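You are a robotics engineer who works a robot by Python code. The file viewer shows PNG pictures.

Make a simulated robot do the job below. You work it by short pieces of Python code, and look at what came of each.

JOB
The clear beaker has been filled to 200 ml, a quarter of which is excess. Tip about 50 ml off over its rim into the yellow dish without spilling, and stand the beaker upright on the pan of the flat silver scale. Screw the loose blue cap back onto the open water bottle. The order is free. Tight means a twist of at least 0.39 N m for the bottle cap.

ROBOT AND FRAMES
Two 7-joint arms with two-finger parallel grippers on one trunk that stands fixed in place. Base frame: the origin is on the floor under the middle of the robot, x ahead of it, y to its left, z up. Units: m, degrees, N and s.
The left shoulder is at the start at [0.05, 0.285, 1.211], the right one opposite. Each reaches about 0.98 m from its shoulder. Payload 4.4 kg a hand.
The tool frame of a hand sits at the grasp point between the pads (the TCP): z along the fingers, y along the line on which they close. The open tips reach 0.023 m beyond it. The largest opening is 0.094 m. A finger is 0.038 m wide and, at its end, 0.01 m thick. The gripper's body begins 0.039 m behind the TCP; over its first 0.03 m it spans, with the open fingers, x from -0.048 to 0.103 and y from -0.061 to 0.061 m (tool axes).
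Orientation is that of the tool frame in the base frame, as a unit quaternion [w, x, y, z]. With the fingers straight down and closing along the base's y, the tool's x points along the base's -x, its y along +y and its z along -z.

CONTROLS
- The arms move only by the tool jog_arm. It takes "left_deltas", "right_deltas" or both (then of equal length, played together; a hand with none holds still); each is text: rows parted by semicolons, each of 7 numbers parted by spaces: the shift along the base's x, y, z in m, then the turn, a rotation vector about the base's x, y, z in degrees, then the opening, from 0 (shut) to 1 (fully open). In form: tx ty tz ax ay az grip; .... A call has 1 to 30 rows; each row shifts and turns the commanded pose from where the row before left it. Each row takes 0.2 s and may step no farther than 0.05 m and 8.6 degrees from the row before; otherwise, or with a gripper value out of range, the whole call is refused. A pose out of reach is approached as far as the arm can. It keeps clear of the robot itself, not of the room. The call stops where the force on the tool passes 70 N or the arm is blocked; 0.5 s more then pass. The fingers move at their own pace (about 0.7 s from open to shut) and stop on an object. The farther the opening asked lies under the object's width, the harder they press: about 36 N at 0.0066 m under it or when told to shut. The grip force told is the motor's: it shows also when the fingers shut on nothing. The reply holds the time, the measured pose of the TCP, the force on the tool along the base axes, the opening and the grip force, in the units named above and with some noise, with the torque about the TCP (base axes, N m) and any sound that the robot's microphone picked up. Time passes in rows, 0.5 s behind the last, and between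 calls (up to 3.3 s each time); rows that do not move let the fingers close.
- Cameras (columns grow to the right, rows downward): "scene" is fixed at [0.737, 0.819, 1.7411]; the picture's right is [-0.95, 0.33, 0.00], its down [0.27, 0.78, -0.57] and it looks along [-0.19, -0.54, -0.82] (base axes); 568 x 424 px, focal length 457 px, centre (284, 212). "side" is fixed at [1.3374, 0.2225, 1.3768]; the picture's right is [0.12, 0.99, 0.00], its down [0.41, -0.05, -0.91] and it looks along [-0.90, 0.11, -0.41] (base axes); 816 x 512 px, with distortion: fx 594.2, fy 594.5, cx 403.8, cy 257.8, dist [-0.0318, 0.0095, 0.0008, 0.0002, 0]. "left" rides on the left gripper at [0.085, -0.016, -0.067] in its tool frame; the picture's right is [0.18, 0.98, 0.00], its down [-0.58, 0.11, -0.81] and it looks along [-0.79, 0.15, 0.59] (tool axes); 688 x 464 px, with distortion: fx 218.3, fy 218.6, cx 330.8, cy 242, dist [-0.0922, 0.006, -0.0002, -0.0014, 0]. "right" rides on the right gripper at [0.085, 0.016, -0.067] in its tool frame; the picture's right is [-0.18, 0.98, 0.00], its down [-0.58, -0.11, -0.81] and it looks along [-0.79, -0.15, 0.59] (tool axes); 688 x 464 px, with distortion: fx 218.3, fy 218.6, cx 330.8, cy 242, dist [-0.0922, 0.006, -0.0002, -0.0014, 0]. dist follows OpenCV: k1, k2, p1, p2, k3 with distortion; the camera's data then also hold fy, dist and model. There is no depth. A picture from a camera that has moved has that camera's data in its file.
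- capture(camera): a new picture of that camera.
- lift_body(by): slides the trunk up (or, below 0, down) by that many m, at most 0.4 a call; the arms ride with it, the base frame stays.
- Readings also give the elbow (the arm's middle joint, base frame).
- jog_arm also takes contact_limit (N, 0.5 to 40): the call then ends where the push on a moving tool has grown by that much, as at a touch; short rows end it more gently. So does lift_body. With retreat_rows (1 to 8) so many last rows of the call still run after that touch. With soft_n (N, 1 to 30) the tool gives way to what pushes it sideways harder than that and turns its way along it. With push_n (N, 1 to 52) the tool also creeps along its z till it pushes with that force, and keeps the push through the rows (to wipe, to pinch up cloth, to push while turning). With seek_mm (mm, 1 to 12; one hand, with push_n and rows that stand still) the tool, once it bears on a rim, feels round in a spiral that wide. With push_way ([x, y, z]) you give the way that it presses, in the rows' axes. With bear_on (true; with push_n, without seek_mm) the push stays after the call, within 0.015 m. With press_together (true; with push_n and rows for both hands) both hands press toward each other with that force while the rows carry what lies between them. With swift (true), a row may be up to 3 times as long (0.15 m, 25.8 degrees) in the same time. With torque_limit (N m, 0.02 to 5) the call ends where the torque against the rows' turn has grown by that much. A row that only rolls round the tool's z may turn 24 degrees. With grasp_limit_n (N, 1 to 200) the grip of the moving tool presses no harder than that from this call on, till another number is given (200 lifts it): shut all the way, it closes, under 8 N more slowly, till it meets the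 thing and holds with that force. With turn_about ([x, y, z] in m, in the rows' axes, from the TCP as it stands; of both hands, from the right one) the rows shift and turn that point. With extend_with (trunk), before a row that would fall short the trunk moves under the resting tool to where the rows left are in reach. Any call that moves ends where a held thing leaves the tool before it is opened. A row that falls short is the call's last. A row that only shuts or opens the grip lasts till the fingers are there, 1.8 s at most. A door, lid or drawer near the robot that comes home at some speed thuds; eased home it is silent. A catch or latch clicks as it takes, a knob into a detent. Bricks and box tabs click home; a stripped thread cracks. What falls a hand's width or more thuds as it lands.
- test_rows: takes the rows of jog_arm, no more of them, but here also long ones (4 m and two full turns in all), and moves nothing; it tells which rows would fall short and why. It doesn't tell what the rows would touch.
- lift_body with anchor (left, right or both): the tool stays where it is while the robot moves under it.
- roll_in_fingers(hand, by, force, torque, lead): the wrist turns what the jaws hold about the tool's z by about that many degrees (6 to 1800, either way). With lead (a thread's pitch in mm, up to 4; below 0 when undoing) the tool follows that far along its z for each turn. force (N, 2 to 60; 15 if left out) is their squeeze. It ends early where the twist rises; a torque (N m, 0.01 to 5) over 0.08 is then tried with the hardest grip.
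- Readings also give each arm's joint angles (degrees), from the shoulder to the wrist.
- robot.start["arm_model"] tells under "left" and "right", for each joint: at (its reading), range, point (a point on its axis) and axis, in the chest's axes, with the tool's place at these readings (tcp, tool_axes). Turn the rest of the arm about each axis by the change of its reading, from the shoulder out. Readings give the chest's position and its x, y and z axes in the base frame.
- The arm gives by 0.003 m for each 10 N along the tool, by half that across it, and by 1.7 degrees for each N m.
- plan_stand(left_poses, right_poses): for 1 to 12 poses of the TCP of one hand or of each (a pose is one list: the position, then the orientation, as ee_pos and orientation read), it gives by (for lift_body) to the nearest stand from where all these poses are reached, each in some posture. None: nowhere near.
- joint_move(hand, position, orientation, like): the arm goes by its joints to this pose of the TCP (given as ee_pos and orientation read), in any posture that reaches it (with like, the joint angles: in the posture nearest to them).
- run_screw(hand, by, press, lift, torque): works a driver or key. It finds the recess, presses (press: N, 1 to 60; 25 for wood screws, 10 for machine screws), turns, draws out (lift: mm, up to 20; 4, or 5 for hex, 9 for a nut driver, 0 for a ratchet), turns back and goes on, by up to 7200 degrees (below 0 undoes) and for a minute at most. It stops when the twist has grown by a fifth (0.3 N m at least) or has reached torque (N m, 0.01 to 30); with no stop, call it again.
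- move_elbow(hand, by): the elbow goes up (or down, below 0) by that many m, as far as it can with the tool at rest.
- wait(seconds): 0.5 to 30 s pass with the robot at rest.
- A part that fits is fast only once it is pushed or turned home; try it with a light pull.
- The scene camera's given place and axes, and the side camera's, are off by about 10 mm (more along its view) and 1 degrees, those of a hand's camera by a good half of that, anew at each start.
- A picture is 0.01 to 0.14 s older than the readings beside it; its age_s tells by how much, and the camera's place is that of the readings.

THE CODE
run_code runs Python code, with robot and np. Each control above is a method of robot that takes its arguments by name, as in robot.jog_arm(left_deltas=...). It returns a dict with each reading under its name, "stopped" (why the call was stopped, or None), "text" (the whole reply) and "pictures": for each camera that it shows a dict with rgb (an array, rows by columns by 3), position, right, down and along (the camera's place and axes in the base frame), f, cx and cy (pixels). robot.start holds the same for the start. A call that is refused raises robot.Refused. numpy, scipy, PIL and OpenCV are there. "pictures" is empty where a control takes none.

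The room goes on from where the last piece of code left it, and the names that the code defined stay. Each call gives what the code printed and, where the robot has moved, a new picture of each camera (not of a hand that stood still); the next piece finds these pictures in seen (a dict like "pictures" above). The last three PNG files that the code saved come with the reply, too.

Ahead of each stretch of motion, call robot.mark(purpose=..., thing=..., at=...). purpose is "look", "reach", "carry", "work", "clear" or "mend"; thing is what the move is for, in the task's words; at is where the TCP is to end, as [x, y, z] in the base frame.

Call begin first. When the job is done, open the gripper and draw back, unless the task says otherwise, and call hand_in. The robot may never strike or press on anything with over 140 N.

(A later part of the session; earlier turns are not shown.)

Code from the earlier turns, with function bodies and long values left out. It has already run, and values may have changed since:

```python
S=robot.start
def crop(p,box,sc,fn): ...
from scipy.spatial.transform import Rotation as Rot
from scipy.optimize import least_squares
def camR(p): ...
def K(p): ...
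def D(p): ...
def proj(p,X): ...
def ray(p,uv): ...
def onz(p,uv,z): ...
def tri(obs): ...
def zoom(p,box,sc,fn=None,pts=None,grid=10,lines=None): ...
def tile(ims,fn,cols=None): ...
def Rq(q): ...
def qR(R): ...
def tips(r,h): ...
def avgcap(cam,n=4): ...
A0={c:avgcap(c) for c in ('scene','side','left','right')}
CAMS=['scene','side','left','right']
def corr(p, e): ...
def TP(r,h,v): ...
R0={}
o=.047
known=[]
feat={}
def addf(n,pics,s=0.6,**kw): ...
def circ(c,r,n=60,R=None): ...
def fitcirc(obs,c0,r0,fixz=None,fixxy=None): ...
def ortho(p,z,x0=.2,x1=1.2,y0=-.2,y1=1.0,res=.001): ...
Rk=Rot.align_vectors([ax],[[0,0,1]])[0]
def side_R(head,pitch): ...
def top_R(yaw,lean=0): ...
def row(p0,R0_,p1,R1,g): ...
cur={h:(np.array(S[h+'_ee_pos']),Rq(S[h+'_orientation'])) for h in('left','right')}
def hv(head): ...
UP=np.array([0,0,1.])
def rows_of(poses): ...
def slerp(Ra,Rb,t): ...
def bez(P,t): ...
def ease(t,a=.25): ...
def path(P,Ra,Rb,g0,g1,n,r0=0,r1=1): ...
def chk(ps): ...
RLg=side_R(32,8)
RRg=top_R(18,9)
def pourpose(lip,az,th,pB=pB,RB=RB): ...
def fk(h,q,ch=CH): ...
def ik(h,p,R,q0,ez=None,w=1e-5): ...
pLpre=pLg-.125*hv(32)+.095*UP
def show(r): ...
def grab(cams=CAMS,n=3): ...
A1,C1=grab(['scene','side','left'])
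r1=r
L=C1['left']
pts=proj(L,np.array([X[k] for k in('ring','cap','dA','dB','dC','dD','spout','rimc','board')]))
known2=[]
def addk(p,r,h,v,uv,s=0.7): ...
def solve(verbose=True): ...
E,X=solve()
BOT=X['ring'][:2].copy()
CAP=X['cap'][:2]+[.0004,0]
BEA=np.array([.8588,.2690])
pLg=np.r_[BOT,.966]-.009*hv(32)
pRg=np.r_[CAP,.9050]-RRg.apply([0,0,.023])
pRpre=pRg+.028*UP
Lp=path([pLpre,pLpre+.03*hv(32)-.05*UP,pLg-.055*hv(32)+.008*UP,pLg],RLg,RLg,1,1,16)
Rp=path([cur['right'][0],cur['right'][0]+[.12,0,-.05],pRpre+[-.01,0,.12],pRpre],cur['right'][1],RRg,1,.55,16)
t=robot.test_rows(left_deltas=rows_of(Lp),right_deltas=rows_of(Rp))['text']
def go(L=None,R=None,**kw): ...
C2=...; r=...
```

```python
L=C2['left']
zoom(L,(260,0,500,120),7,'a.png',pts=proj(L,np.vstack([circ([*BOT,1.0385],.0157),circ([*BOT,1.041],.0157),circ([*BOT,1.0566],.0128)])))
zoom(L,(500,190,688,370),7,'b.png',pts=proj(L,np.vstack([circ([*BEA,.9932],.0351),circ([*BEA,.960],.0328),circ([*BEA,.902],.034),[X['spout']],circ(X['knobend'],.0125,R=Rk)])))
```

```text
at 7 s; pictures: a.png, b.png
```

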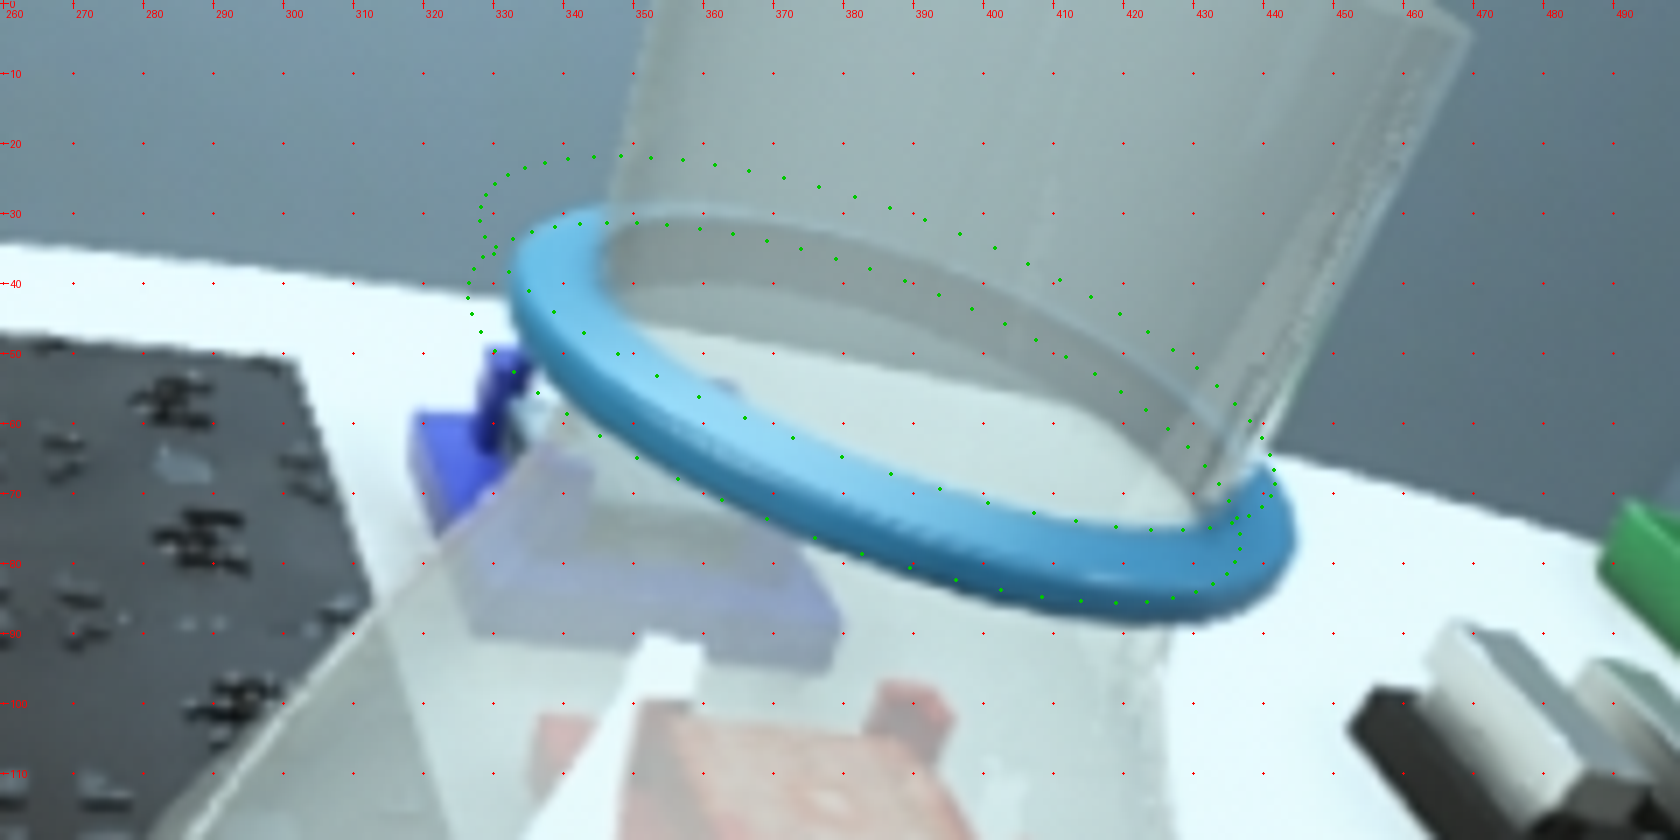

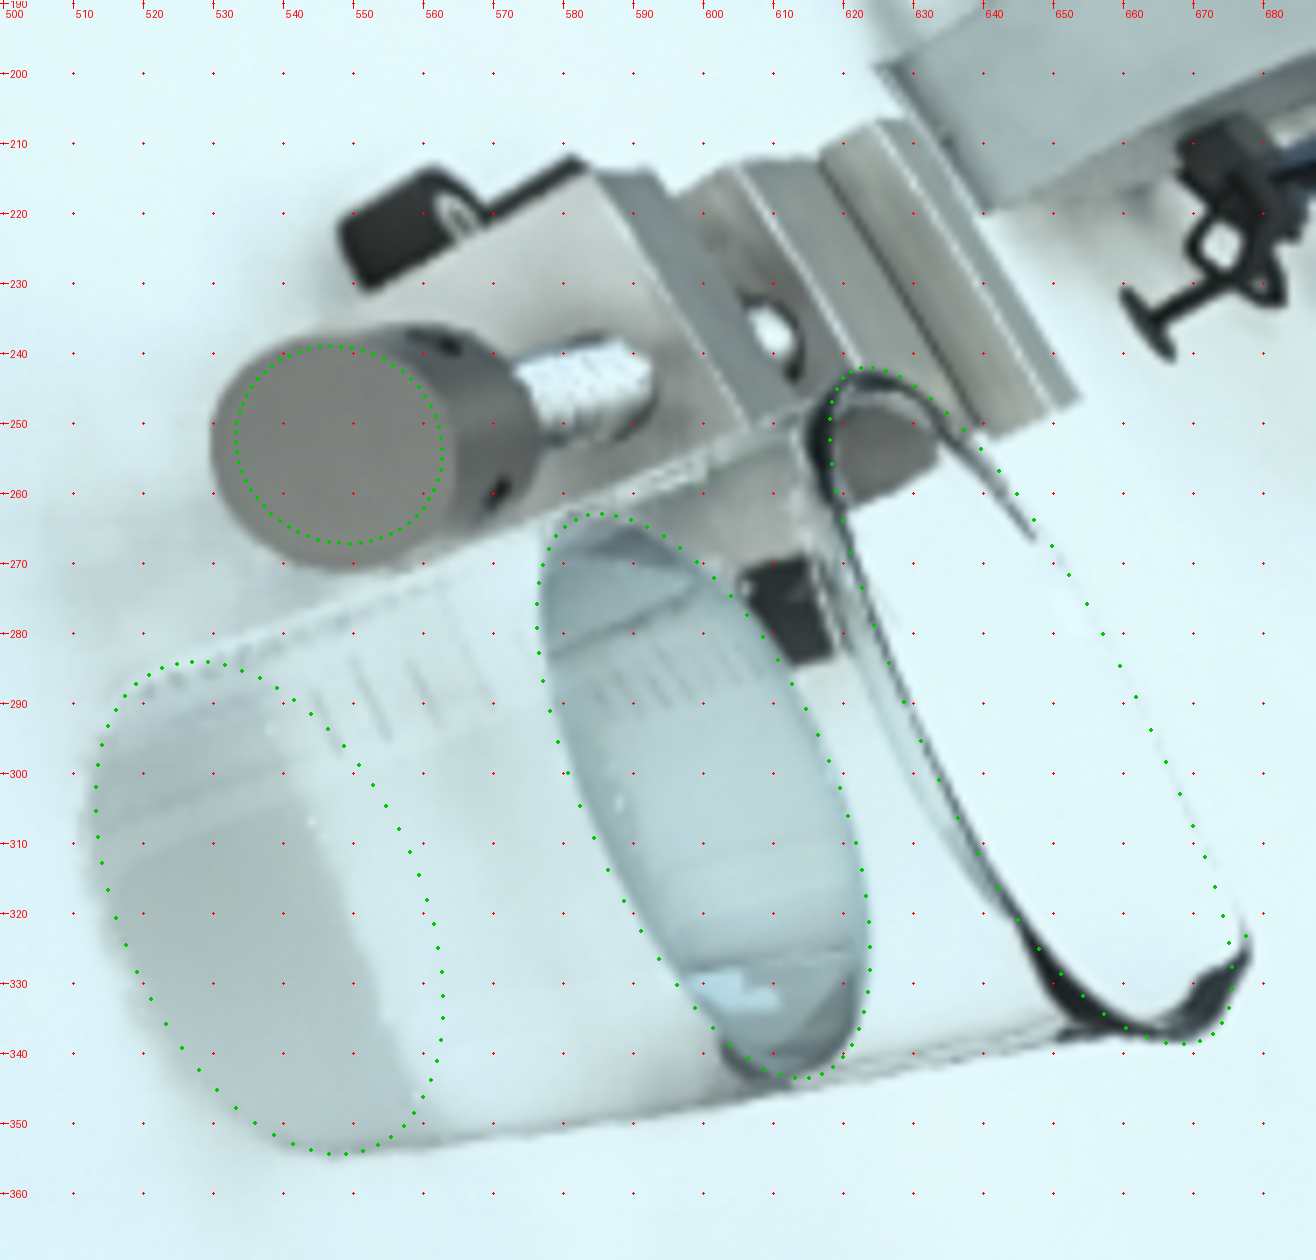

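```python
def meas(r,h): return np.array(r[h+'_ee_pos']),Rq(r[h+'_orientation'])
pR=np.array(r['right_ee_pos']);pL=np.array(r['left_ee_pos'])
tR=pRg+[-.0003,.0005,0]
Rp=path([pR,tR+.012*UP,tR],RRg,RRg,.55,.47,5);Rp+=[(tR,RRg,0)]*3
Lp=[(pL,RLg,g) for g in(1,1,.96,.92,.88,.84,0,0,0)]
robot.mark(purpose='reach',thing='water bottle and blue cap',at=tR.tolist())
r=go(Lp,Rp,grasp_limit_n=24);r3=r;print(tR)
A3,C3=grab()
tile([zoom(C3['right'],(260,130,420,290),6,pts=proj(C3['right'],circ([*CAP,.915],.0155))),zoom(C3['side'],(200,360,300,460),9,pts=proj(C3['side'],tips(r,'right')))],'a.png')
```

```text
t: 9.8
left_ee_pos: [0.7706, 0.472, 0.966]
left_orientation: [-0.18, 0.726, 0.209, 0.63]
left_contact_force: [-0.1, -0.5, 0.3]
left_mean force: [0.18, 0.15, 0.13]
left_wrist_torque: [-0.02, -0.03, 0.02]
left_opening: 0.0656
left_finger_force: 21.8
left_joint angles: [81.2, 49.1, -108.1, 84.4, -5.1, -67.7, -66.0]
left_elbow: [0.3363, 0.5894, 1.1584]
right_ee_pos: [0.7725, 0.1157, 0.9276]
right_orientation: [0.075, -0.155, 0.985, 0.012]
right_contact_force: [0.7, 0.2, 0.1]
right_mean force: [0.21, 0.18, 0.16]
right_wrist_torque: [-0.02, -0.01, 0.01]
right_opening: 0.0306
right_finger_force: 21.4
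right_joint angles: [81.2, -17.5, -95.3, 23.6, -94.6, 73.3, -155.6]
right_elbow: [0.439, -0.1396, 1.1485]
left joints allow a turn about the tool's z of: [130.0, -350.0]
right joints allow a turn about the tool's z of: [320.0, -10.0]
trunk travel left (down, up): [-0.291, 0.273]
chest position: [0.0002, -0.0013, 1.2101]
chest axes: [[1.0, 0.0, 0.0], [0.0, 1.0, 0.0], [0.0, 0.0, 1.0]]
[0.7738 0.1126 0.9277]
at 10 s; pictures: scene, right, left, side, a.png
```

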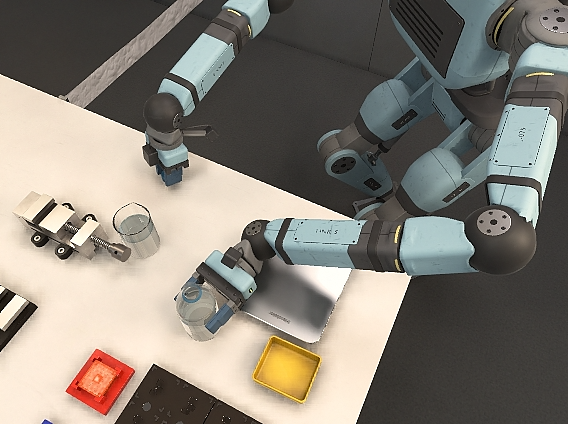

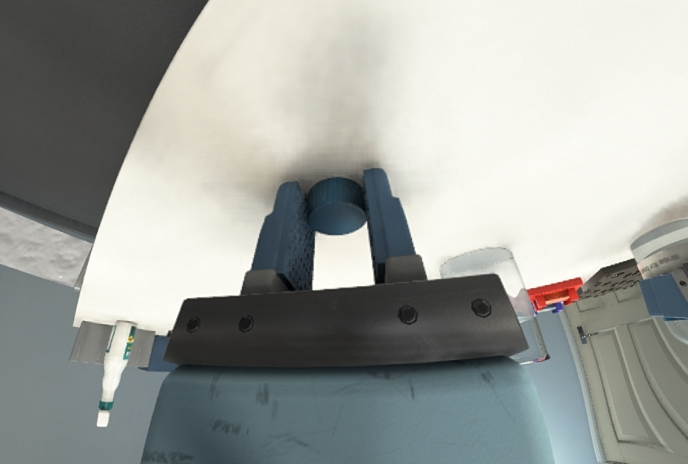

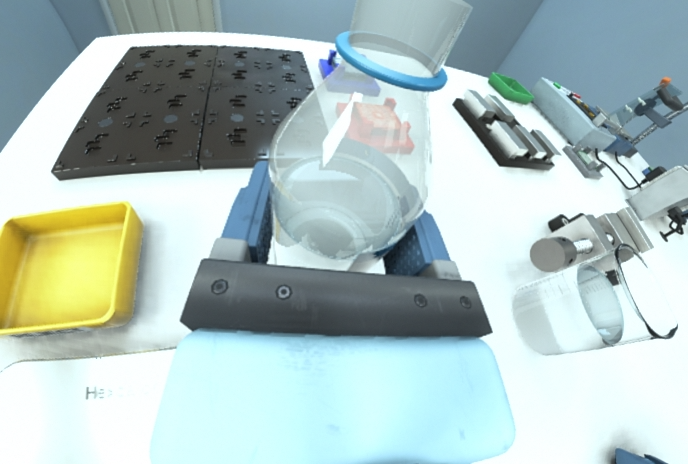

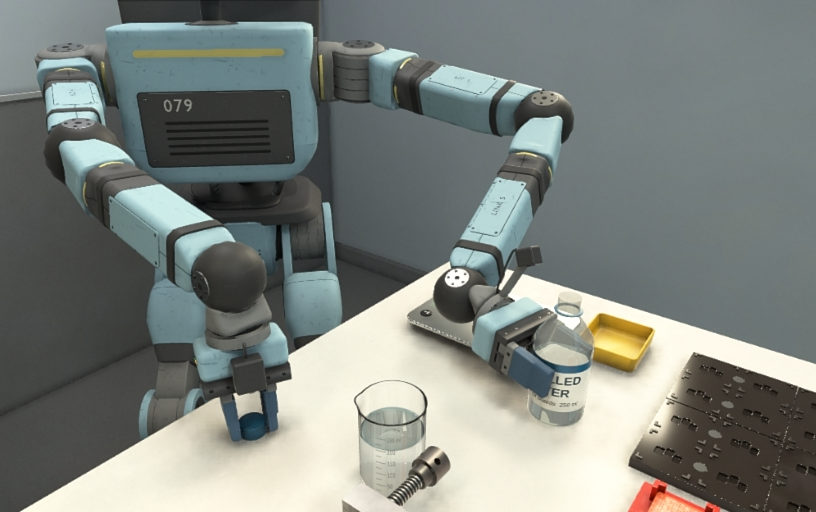

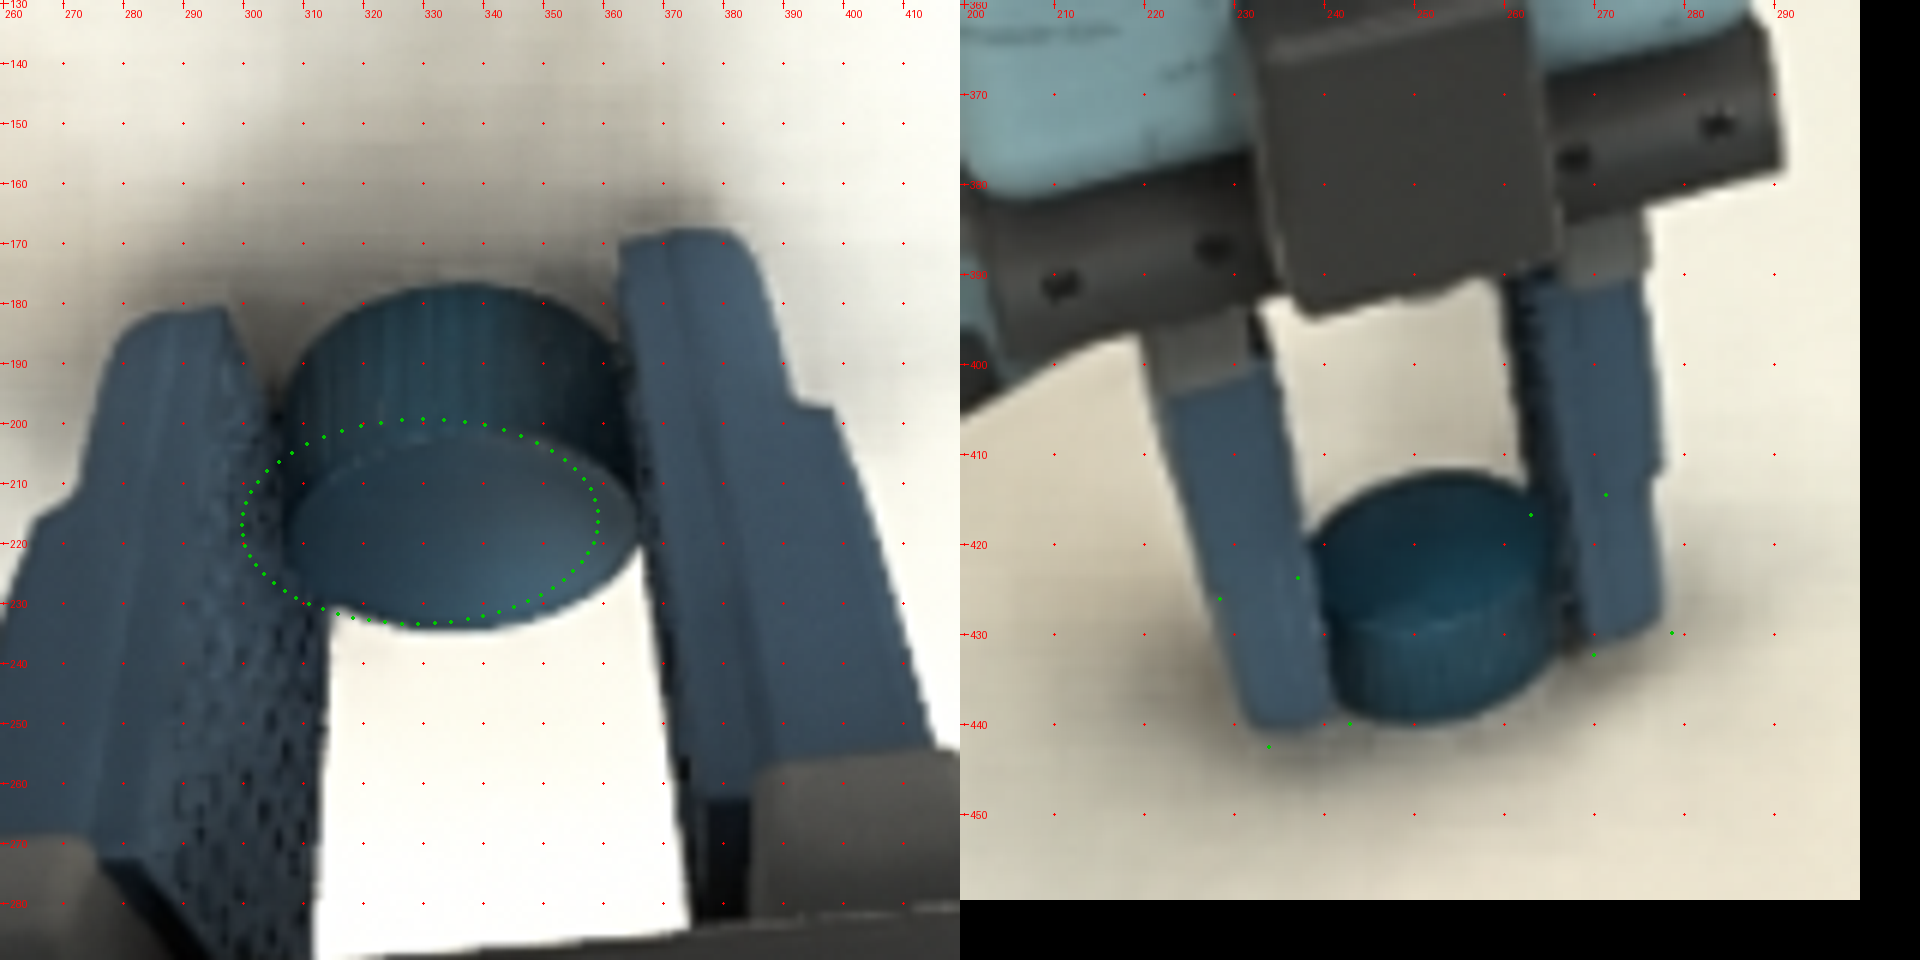

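```python
cf=fitcirc([(C3['right'],[(306.7,217),(334,234.4),(366.3,217),(337,201),(320,232.5),(355,229.5)]),(C3['side'],[(254,411.7),(249,429.5)])],[*CAP,.915],.0155);print(cf)
pR,RR=meas(r,'right');pL,RL=meas(r,'left')
capT=RR.inv().apply(cf[0]-pR);capAx=RR.inv().apply(UP);print('cap top in tool',capT,capAx)
botT=RL.inv().apply(np.r_[BOT,1.0562]-pL);print('neck top in tool',botT)
capT[1]=0;botT[1]=0
M=np.array([.656,.197]);NECK=1.0562
RLm=side_R(0,8);pLm=np.r_[M,NECK]-RLm.apply(botT)
RRm=top_R(32,9);pRm=np.r_[M,NECK+.012+.015]-RRm.apply(capT)
pLhome=pL.copy()
Lp=path([pL,pL+.05*UP,(pL+pLm)/2+.03*UP,pLm+.04*UP,pLm+.01*UP,pLm],RLg,RLm,0,0,18,.1,.9);Lp+=[Lp[-1]]*4
Rp=path([pR,pR+.1*UP+[-.01,-.01,0],pR+.2*UP+[-.03,-.02,0],pRm+.04*UP+[.02,-.04,0],pRm],RRg,RRm,0,0,22)
def boxpts(x,y,z,s=.01):
    return np.array(np.meshgrid(*[np.linspace(a,b,max(2,int((b-a)/s)+2)) for a,b in(x,y,z)])).reshape(3,-1).T
def handpts(h,op):
    cy=-.016 if h=='left' else .016;o=op/2
    return np.vstack([boxpts((-.019,.019),(o,o+.01),(0,.023),.004),boxpts((-.019,.019),(-o-.01,-o),(0,.023),.004),boxpts((-.02,.02),(o,o+.014),(-.05,0),.005),boxpts((-.02,.02),(-o-.014,-o),(-.05,0),.005),boxpts((-.025,.025),(-.05,.05),(-.06,-.039),.005),boxpts((-.03,.03),(-.05,.05),(-.1,-.06)),boxpts((-.048,-.03),(-.018,.018),(-.088,-.045),.006),boxpts((.075,.115),(cy-.015,cy+.015),(-.1,-.054)),boxpts((-.033,.033),(-.033,.033),(-.2,-.1))])
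from scipy.spatial import cKDTree
bl=RL.inv().apply(np.vstack([circ([*BOT,z],r_) for z,r_ in[(.9,.034),(.95,.034),(.998,.034),(1.04,.016),(1.056,.013)]])-pL)
HL=np.vstack([handpts('left',.066),bl]);HR=handpts('right',.031)
print([round(cKDTree(a[0]+a[1].apply(HL)).query(b[0]+b[1].apply(HR))[0].min(),3) for a,b in zip(Lp,Rp)])
print([np.round(a[0],3).tolist() for a in Lp[:19:2]])
print(chk(Lp),chk(Rp),robot.test_rows(left_deltas=rows_of(Lp),right_deltas=rows_of(Rp))['text'])
T_=cKDTree(pLm+RLm.apply(handpts('left',.066)))
print([round(T_.query(np.r_[M,1.067]+top_R(y).apply(handpts('right',.042)))[0].min(),3) for y in range(30,-330,-20)])
```

```text
(array([0.7763, 0.1164, 0.9163]), np.float64(0.015333046621870922), array([-0.1, -0.1,  0.3, -0.2,  0.2, -0.4,  0.2,  0.2]))
cap top in tool [-0.0021 -0.0005  0.0118] [-0.1515  0.0004 -0.9885]
neck top in tool [ 0.0907 -0.     -0.0029]
[np.float64(0.212), np.float64(0.212), np.float64(0.212), np.float64(0.211), np.float64(0.205), np.float64(0.189), np.float64(0.169), np.float64(0.147), np.float64(0.127), np.float64(0.112), np.float64(0.094), np.float64(0.081), np.float64(0.067), np.float64(0.05), np.float64(0.039), np.float64(0.034), np.float64(0.032), np.float64(0.029), np.float64(0.025), np.float64(0.02), np.float64(0.015), np.float64(0.013), np.float64(0.013)]
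[[0.771, 0.472, 0.966], [0.77, 0.471, 0.974], [0.761, 0.451, 0.989], [0.736, 0.395, 0.998], [0.704, 0.325, 0.999], [0.676, 0.262, 0.994], [0.656, 0.219, 0.986], [0.648, 0.2, 0.975], [0.646, 0.197, 0.968], [0.646, 0.197, 0.966]]
(np.float64(0.038675149987453326), np.float64(2.9629629629629695)) (np.float64(0.022406102511267824), np.float64(0.8484848484848522)) every row is in reach
[np.float64(0.013), np.float64(0.022), np.float64(0.027), np.float64(0.022), np.float64(0.011), np.float64(0.008), np.float64(0.012), np.float64(0.01), np.float64(0.008), np.float64(0.013), np.float64(0.022), np.float64(0.025), np.float64(0.022), np.float64(0.011), np.float64(0.008), np.float64(0.012), np.float64(0.01), np.float64(0.008)]
at 10 s; pictures: scene, side
```

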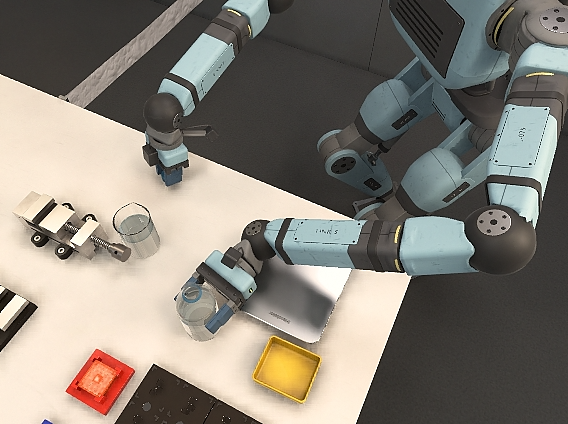

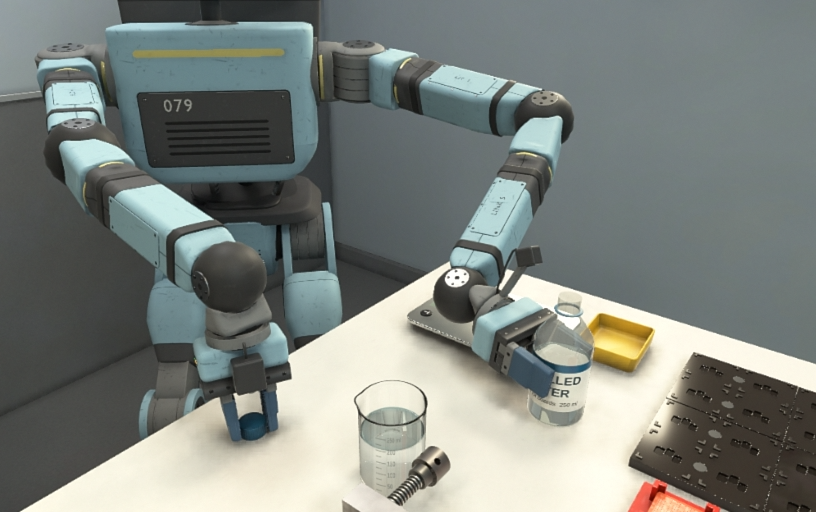

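```python
robot.mark(purpose='carry',thing='blue cap and water bottle',at=pRm.tolist())
r=go(Lp,Rp);r4=r;print(pLm,pRm)
A4,C4=grab()
def overlay(C,r,fn='a.png'):
    nk=TP(r,'left',botT);ct=TP(r,'right',capT);print('neck',nk,'captop',ct)
    P=np.vstack([circ(nk,.0128,30),circ(nk-.0168*UP,.0157,30),circ(ct,.0155,30),circ(ct-.015*UP,.0155,30)])
    ims=[]
    for c,w,s in(('side',35,10),('scene',35,10),('right',70,5)):
        u,v=proj(C[c],nk)[0].astype(int);ims.append(zoom(C[c],(u-w,v-w,u+w,v+w),s,pts=proj(C[c],P)))
    tile(ims,fn)
overlay(C4,r)
```

```text
t: 14.7
left_ee_pos: [0.6475, 0.1978, 0.9665]
left_orientation: [-0.001, 0.755, 0.001, 0.656]
left_contact_force: [0.0, 1.7, 0.4]
left_wrist_torque: [-0.01, -0.01, 0.0]
left_opening: 0.0656
left_finger_force: 21.6
left_joint angles: [79.9, 41.1, -110.8, 111.0, -16.2, -73.3, -69.0]
left_elbow: [0.3704, 0.5462, 1.1475]
right_ee_pos: [0.6529, 0.1932, 1.0952]
right_orientation: [0.072, -0.276, 0.958, 0.021]
right_contact_force: [0.6, 0.3, 0.3]
right_wrist_torque: [-0.01, -0.02, 0.03]
right_opening: 0.0309
right_finger_force: 21.1
right_joint angles: [94.6, -11.8, -90.6, 54.9, -90.4, 84.3, -145.1]
right_elbow: [0.457, -0.1788, 1.2423]
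left joints allow a turn about the tool's z of: [130.0, -320.0]
right joints allow a turn about the tool's z of: [310.0, -20.0]
trunk travel left (down, up): [-0.291, 0.273]
chest position: [0.0008, 0.0007, 1.2111]
chest axes: [[1.0, 0.0, -0.0001], [0.0, 1.0, 0.0], [0.0001, 0.0, 1.0]]
[0.6463 0.197  0.966 ] [0.6527 0.1949 1.0945]
neck [0.6572 0.1978 1.0567] captop [0.6562 0.1953 1.0839]
at 15 s; pictures: scene, right, left, side
```

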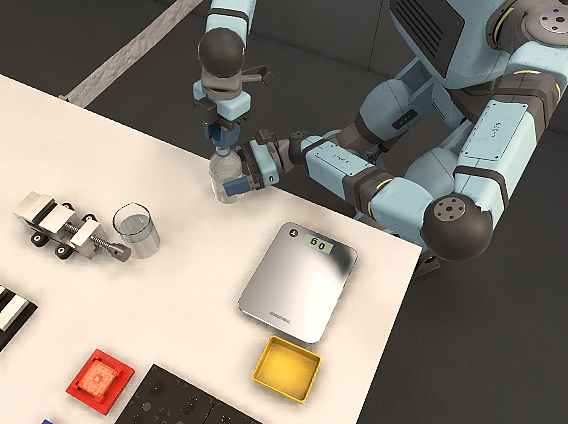

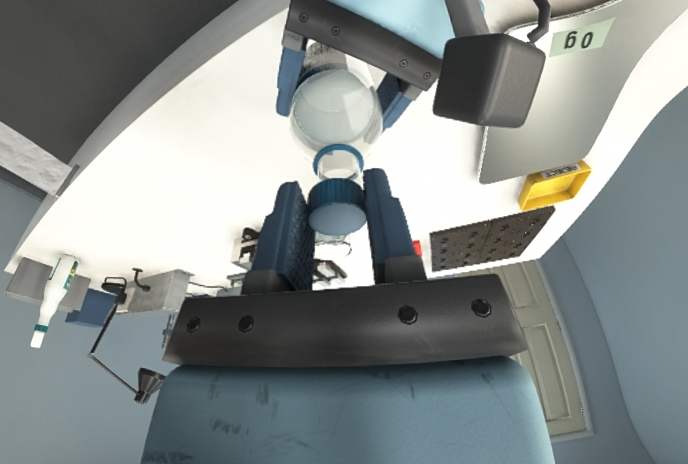

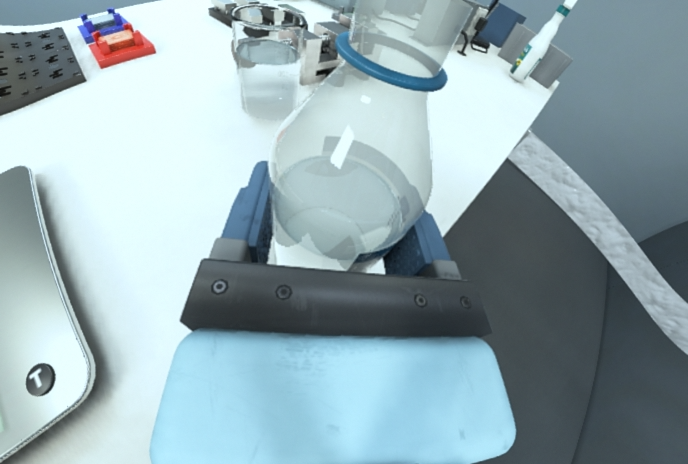

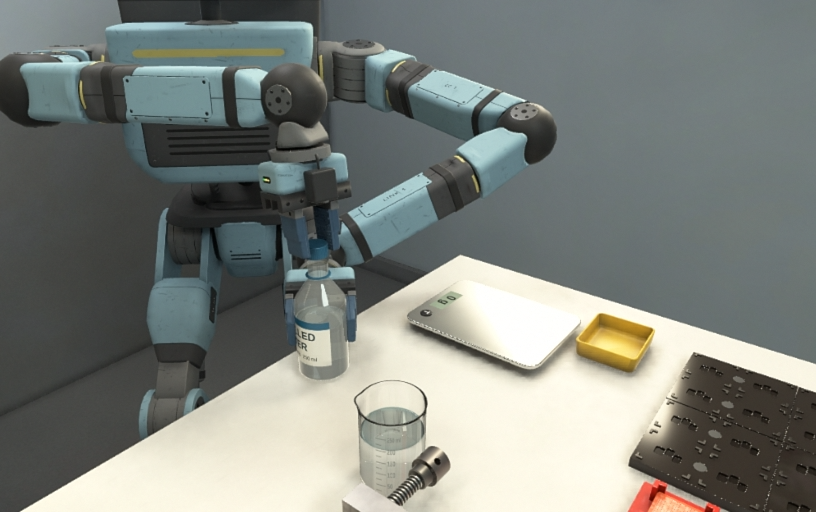

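View /workdir/runs/start0/a.png

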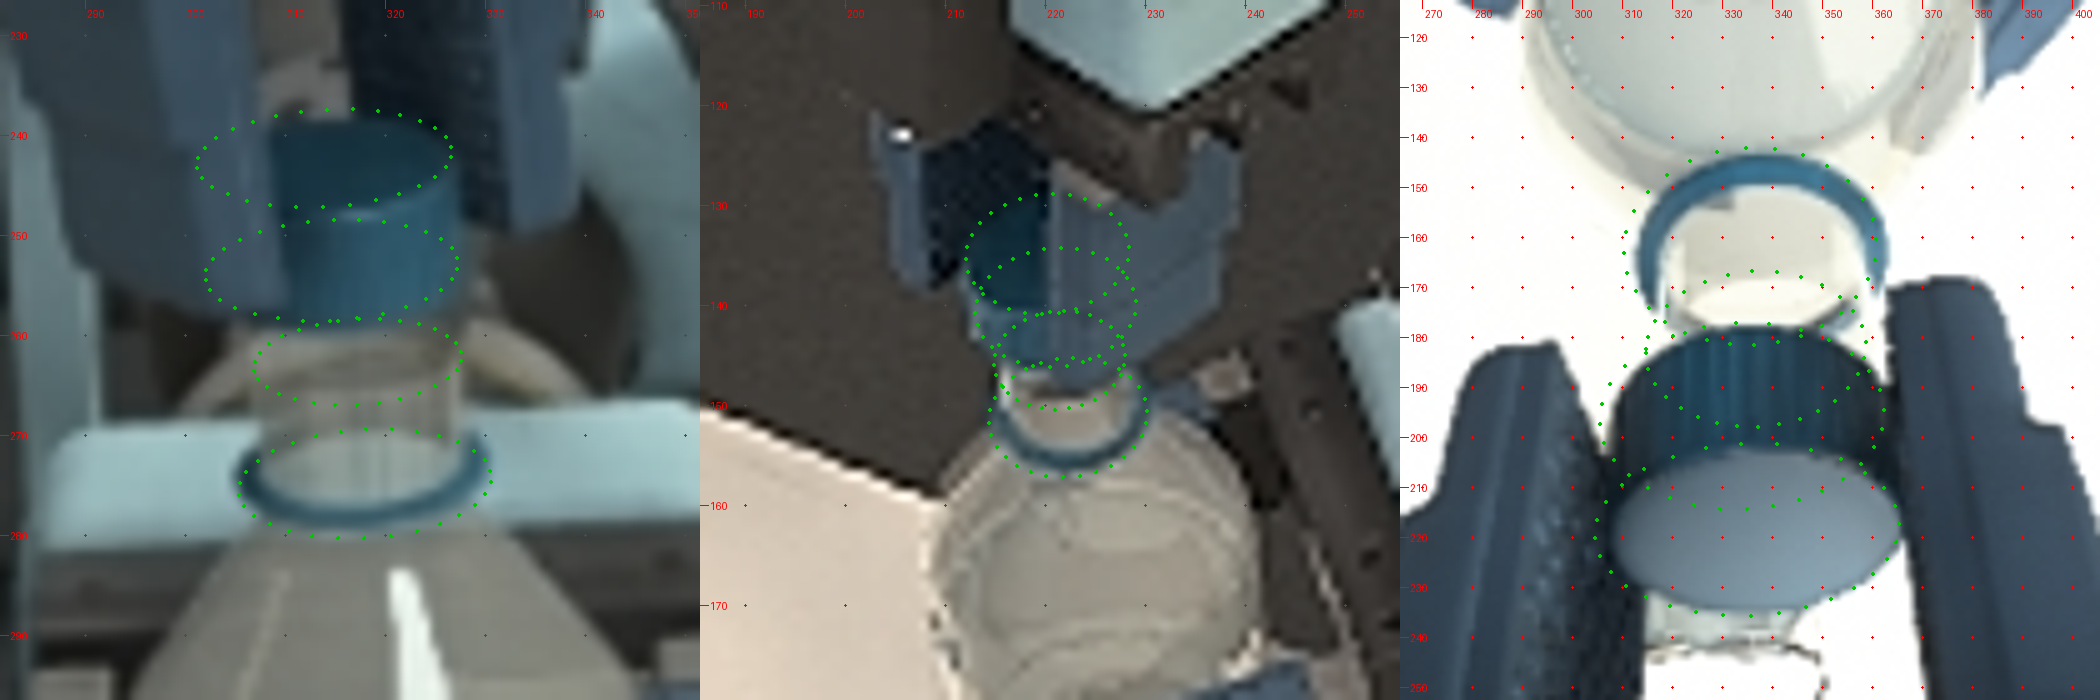

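```python
CT={}
for h in('left','right'):
    p,R=meas(S,h);q=S['pictures'][h];CT[h]=(R.inv().apply(q['position']-p),R.inv()*Rot.from_matrix(camR(q).T))
print(CT['left'][0],CT['right'][0])
def toolfromcam(p):
    h=p['name'];R=Rot.from_matrix(camR(p).T)*CT[h][1].inv();return p['position']-R.apply(CT[h][0]),R
for h in('left','right'): print(h,toolfromcam(A4[h])[0],r[h+'_ee_pos'],np.degrees((toolfromcam(A4[h])[1]*meas(r,h)[1].inv()).as_rotvec()))
def enh(p,g=.6):
    q=dict(p);q['rgb']=255*(np.asarray(p['rgb'])/255.)**g;return q
tile([zoom(enh(C4['side']),(295,232,340,285),16,grid=5),zoom(enh(C4['scene']),(203,122,238,162),20,grid=5),zoom(enh(C4['right'],.9),(298,136,374,242),8)],'a.png')
```

```text
[ 0.0854 -0.0179 -0.0667] [ 0.0843  0.0146 -0.0668]
left [0.6467 0.1958 0.9645] [0.6475, 0.1978, 0.9665] [0.2169 0.0298 0.1067]
right [0.6528 0.1944 1.0941] [0.6529, 0.1932, 1.0952] [-0.0806 -0.0654 -0.1877]
at 15 s; pictures: none, as the robot has not moved
```

View /workdir/runs/start0/a.png

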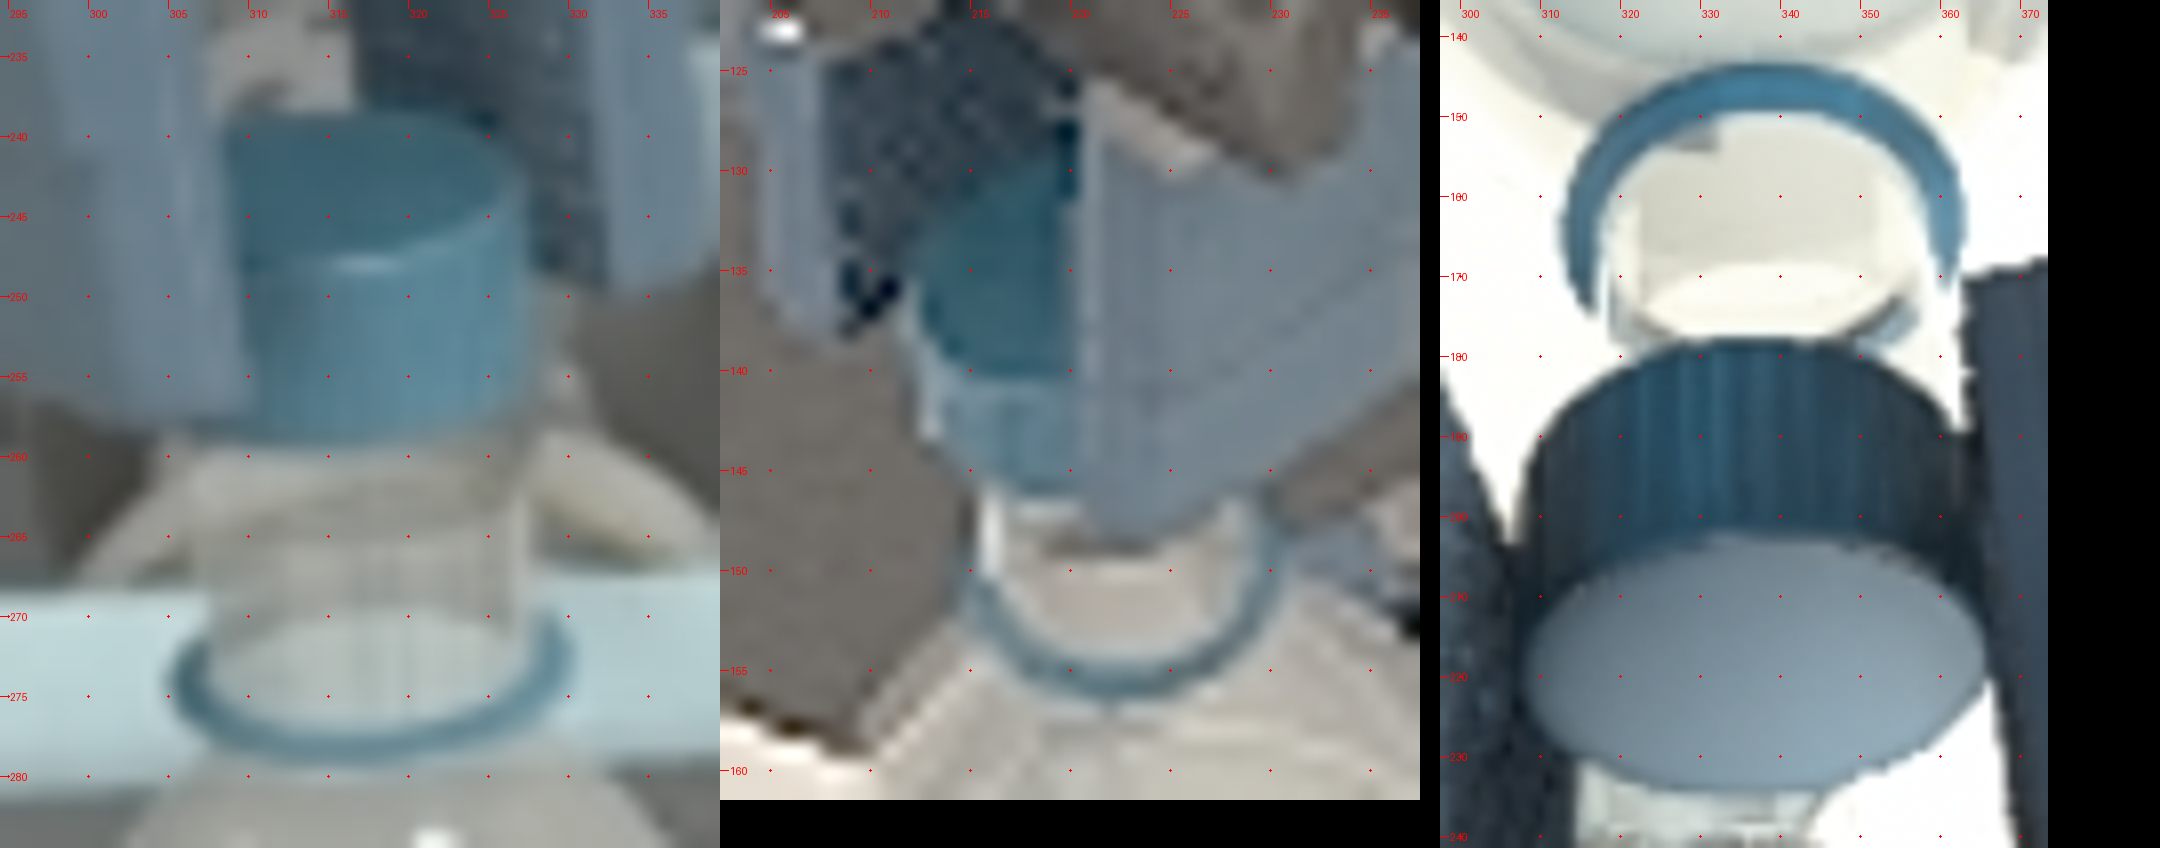

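```python
ro=[(C4['side'],[(304.9,274.2),(330.2,272.5),(317,279.3),(309,278.2),(326,277)]),(C4['scene'],[(214.6,151),(230.5,149.5),(222.3,156.5)]),(C4['right'],[(338,143.3),(312.7,164.5),(363.2,163),(320,149),(355,148.7)])]
co=[(C4['side'],[(327.2,242.5),(316,248.3),(316,238.3),(323,246.5)]),(C4['scene'],[(212,135),(218,140.7),(218,129.2)]),(C4['right'],[(306.5,219),(366,217),(333,234.6),(337,201.7),(320,232.8),(355,229.5)])]
for idx in([0,1,2],[0,1],[0,2],[1,2]):
    a=fitcirc([ro[i] for i in idx],[*M,1.04],.0157);b=fitcirc([co[i] for i in idx],[*M,1.083],.0155)
    print(idx,a[:2],b[:2],(a[0]-b[0])*1000,abs(a[2]).max(),abs(b[2]).max())
```

```text
[0, 1, 2] (array([0.6566, 0.1979, 1.0413]), np.float64(0.015617219283630588)) (array([0.6568, 0.1954, 1.0829]), np.float64(0.015469086731846993)) [ -0.2468   2.4479 -41.576 ] 1.1 1.4
[0, 1] (array([0.6564, 0.1972, 1.0412]), np.float64(0.015762100218749662)) (array([0.6553, 0.1942, 1.0821]), np.float64(0.016344504312652237)) [  1.1612   2.9812 -40.9143] 0.5 1.1
[0, 2] (array([0.6566, 0.198 , 1.0413]), np.float64(0.015595670025067832)) (array([0.6569, 0.1961, 1.0828]), np.float64(0.015324195476960213)) [ -0.3365   1.8747 -41.5292] 1.0 0.7
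[1, 2] (array([0.6563, 0.1985, 1.0422]), np.float64(0.015682290005580638)) (array([0.656 , 0.1953, 1.0836]), np.float64(0.015194250360970675)) [  0.2593   3.1901 -41.444 ] 0.6 0.7
at 15 s; pictures: none, as the robot has not moved
```

```python
pR=np.array(r['right_ee_pos']);d=np.array([.0003,.0021,0])
Rp=[(pR,RRm,0),(pR+.6*d-.003*UP,RRm,0),(pR+d-.0065*UP,RRm,0)]+[(pR+d-z*UP,RRm,0) for z in np.arange(.009,.0225,.0013)]
robot.mark(purpose='carry',thing='blue cap',at=(pR+d-.016*UP).tolist())
r=go(None,Rp,contact_limit=4);r5=r
A5,C5=grab();overlay(C5,r)
```

```text
t: 16.3
left_ee_pos: [0.6475, 0.1978, 0.9665]
left_orientation: [-0.003, 0.754, 0.003, 0.657]
left_contact_force: [-0.6, 0.6, 0.0]
left_wrist_torque: [-0.02, -0.01, 0.05]
left_opening: 0.0656
left_finger_force: 21.6
left_joint angles: [79.9, 41.1, -110.8, 111.0, -16.2, -73.3, -69.0]
left_elbow: [0.3704, 0.5462, 1.1475]
right_ee_pos: [0.6528, 0.1956, 1.0851]
right_orientation: [0.073, -0.274, 0.959, 0.02]
right_contact_force: [0.1, -0.1, 0.8]
right_wrist_torque: [0.0, 0.04, 0.0]
right_opening: 0.0309
right_finger_force: 20.5
right_joint angles: [93.9, -12.3, -91.0, 54.3, -90.7, 83.7, -145.2]
right_elbow: [0.4541, -0.1732, 1.2389]
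right joints allow a turn about the tool's z of: [320.0, -20.0]
trunk travel left (down, up): [-0.291, 0.273]
chest position: [0.0007, 0.0007, 1.2111]
chest axes: [[1.0, 0.0, 0.0], [0.0, 1.0, 0.0], [0.0, 0.0, 1.0]]
stopped in row 6 (right hand): the force on the tool changed by as much as was asked; the commanded pose now lies on the row's line, as far along as the tool got
neck [0.657  0.1978 1.0567] captop [0.6561 0.1976 1.0738]
at 16 s; pictures: scene, right, side
```

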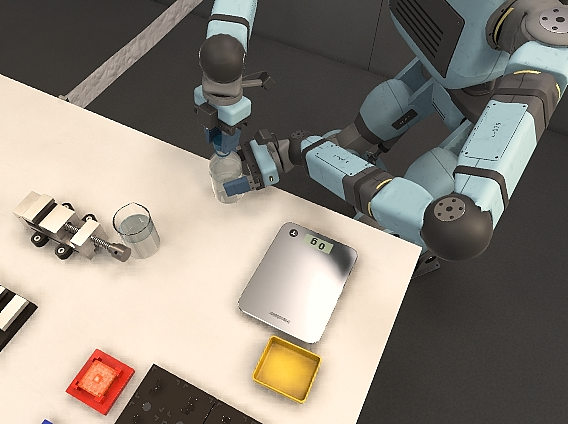

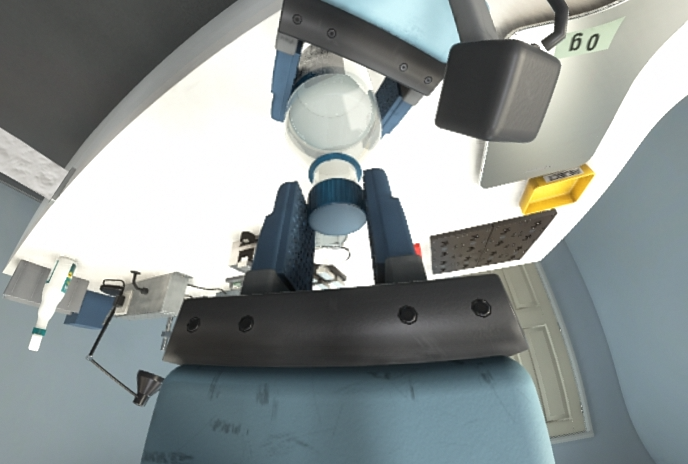

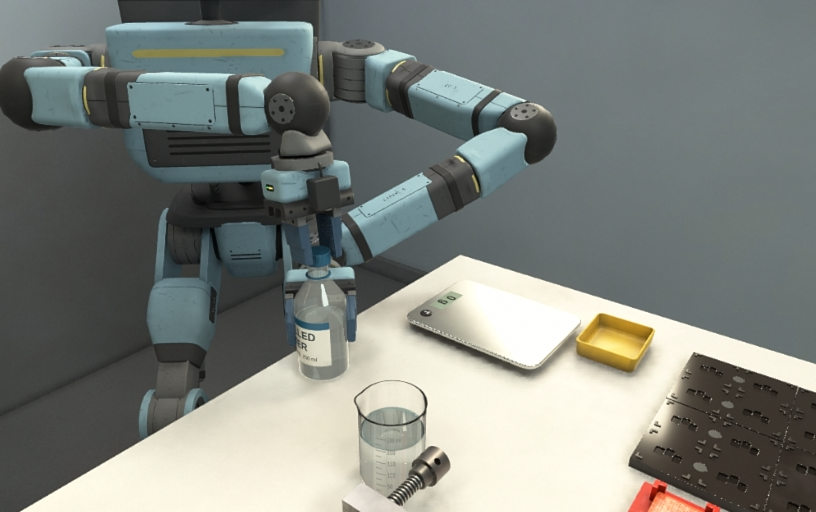

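View /workdir/runs/start0/a.png

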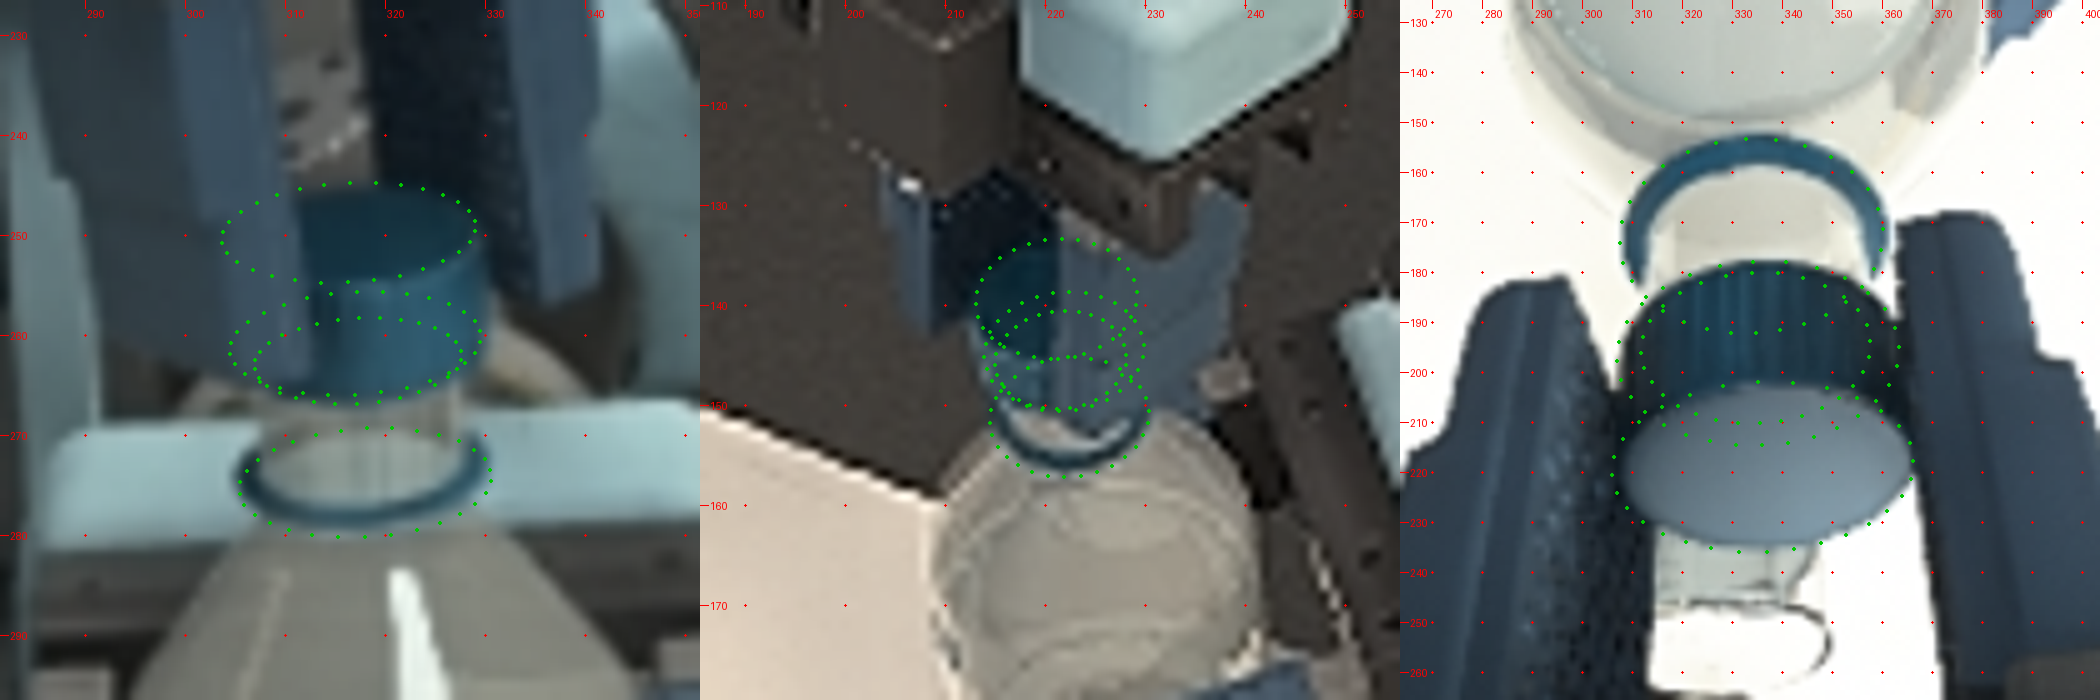

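```python
A5,C5=grab(n=6)
for h in('left','right'): print(h,toolfromcam(A5[h])[0],r[h+'_ee_pos'],np.degrees((toolfromcam(A5[h])[1]*meas(r,h)[1].inv()).as_rotvec()))
print([robot.capture(camera='right')['pictures']['right']['position'] for i in range(3)])
tile([zoom(enh(C5['side']),(295,238,340,285),16,grid=5),zoom(enh(C5['scene']),(203,125,238,162),20,grid=5),zoom(enh(C5['right'],.9),(298,146,374,242),8)],'d5.png')
```

```text
left [0.6466 0.1958 0.9645] [0.6475, 0.1978, 0.9665] [ 0.1881  0.1944 -0.2176]
right [0.6522 0.1959 1.0843] [0.6528, 0.1956, 1.0851] [-0.0185 -0.0522  0.0734]
[array([0.5652, 0.159 , 1.1375]), array([0.5652, 0.159 , 1.1375]), array([0.5652, 0.159 , 1.1375])]
at 16 s; pictures: none, as the robot has not moved
```

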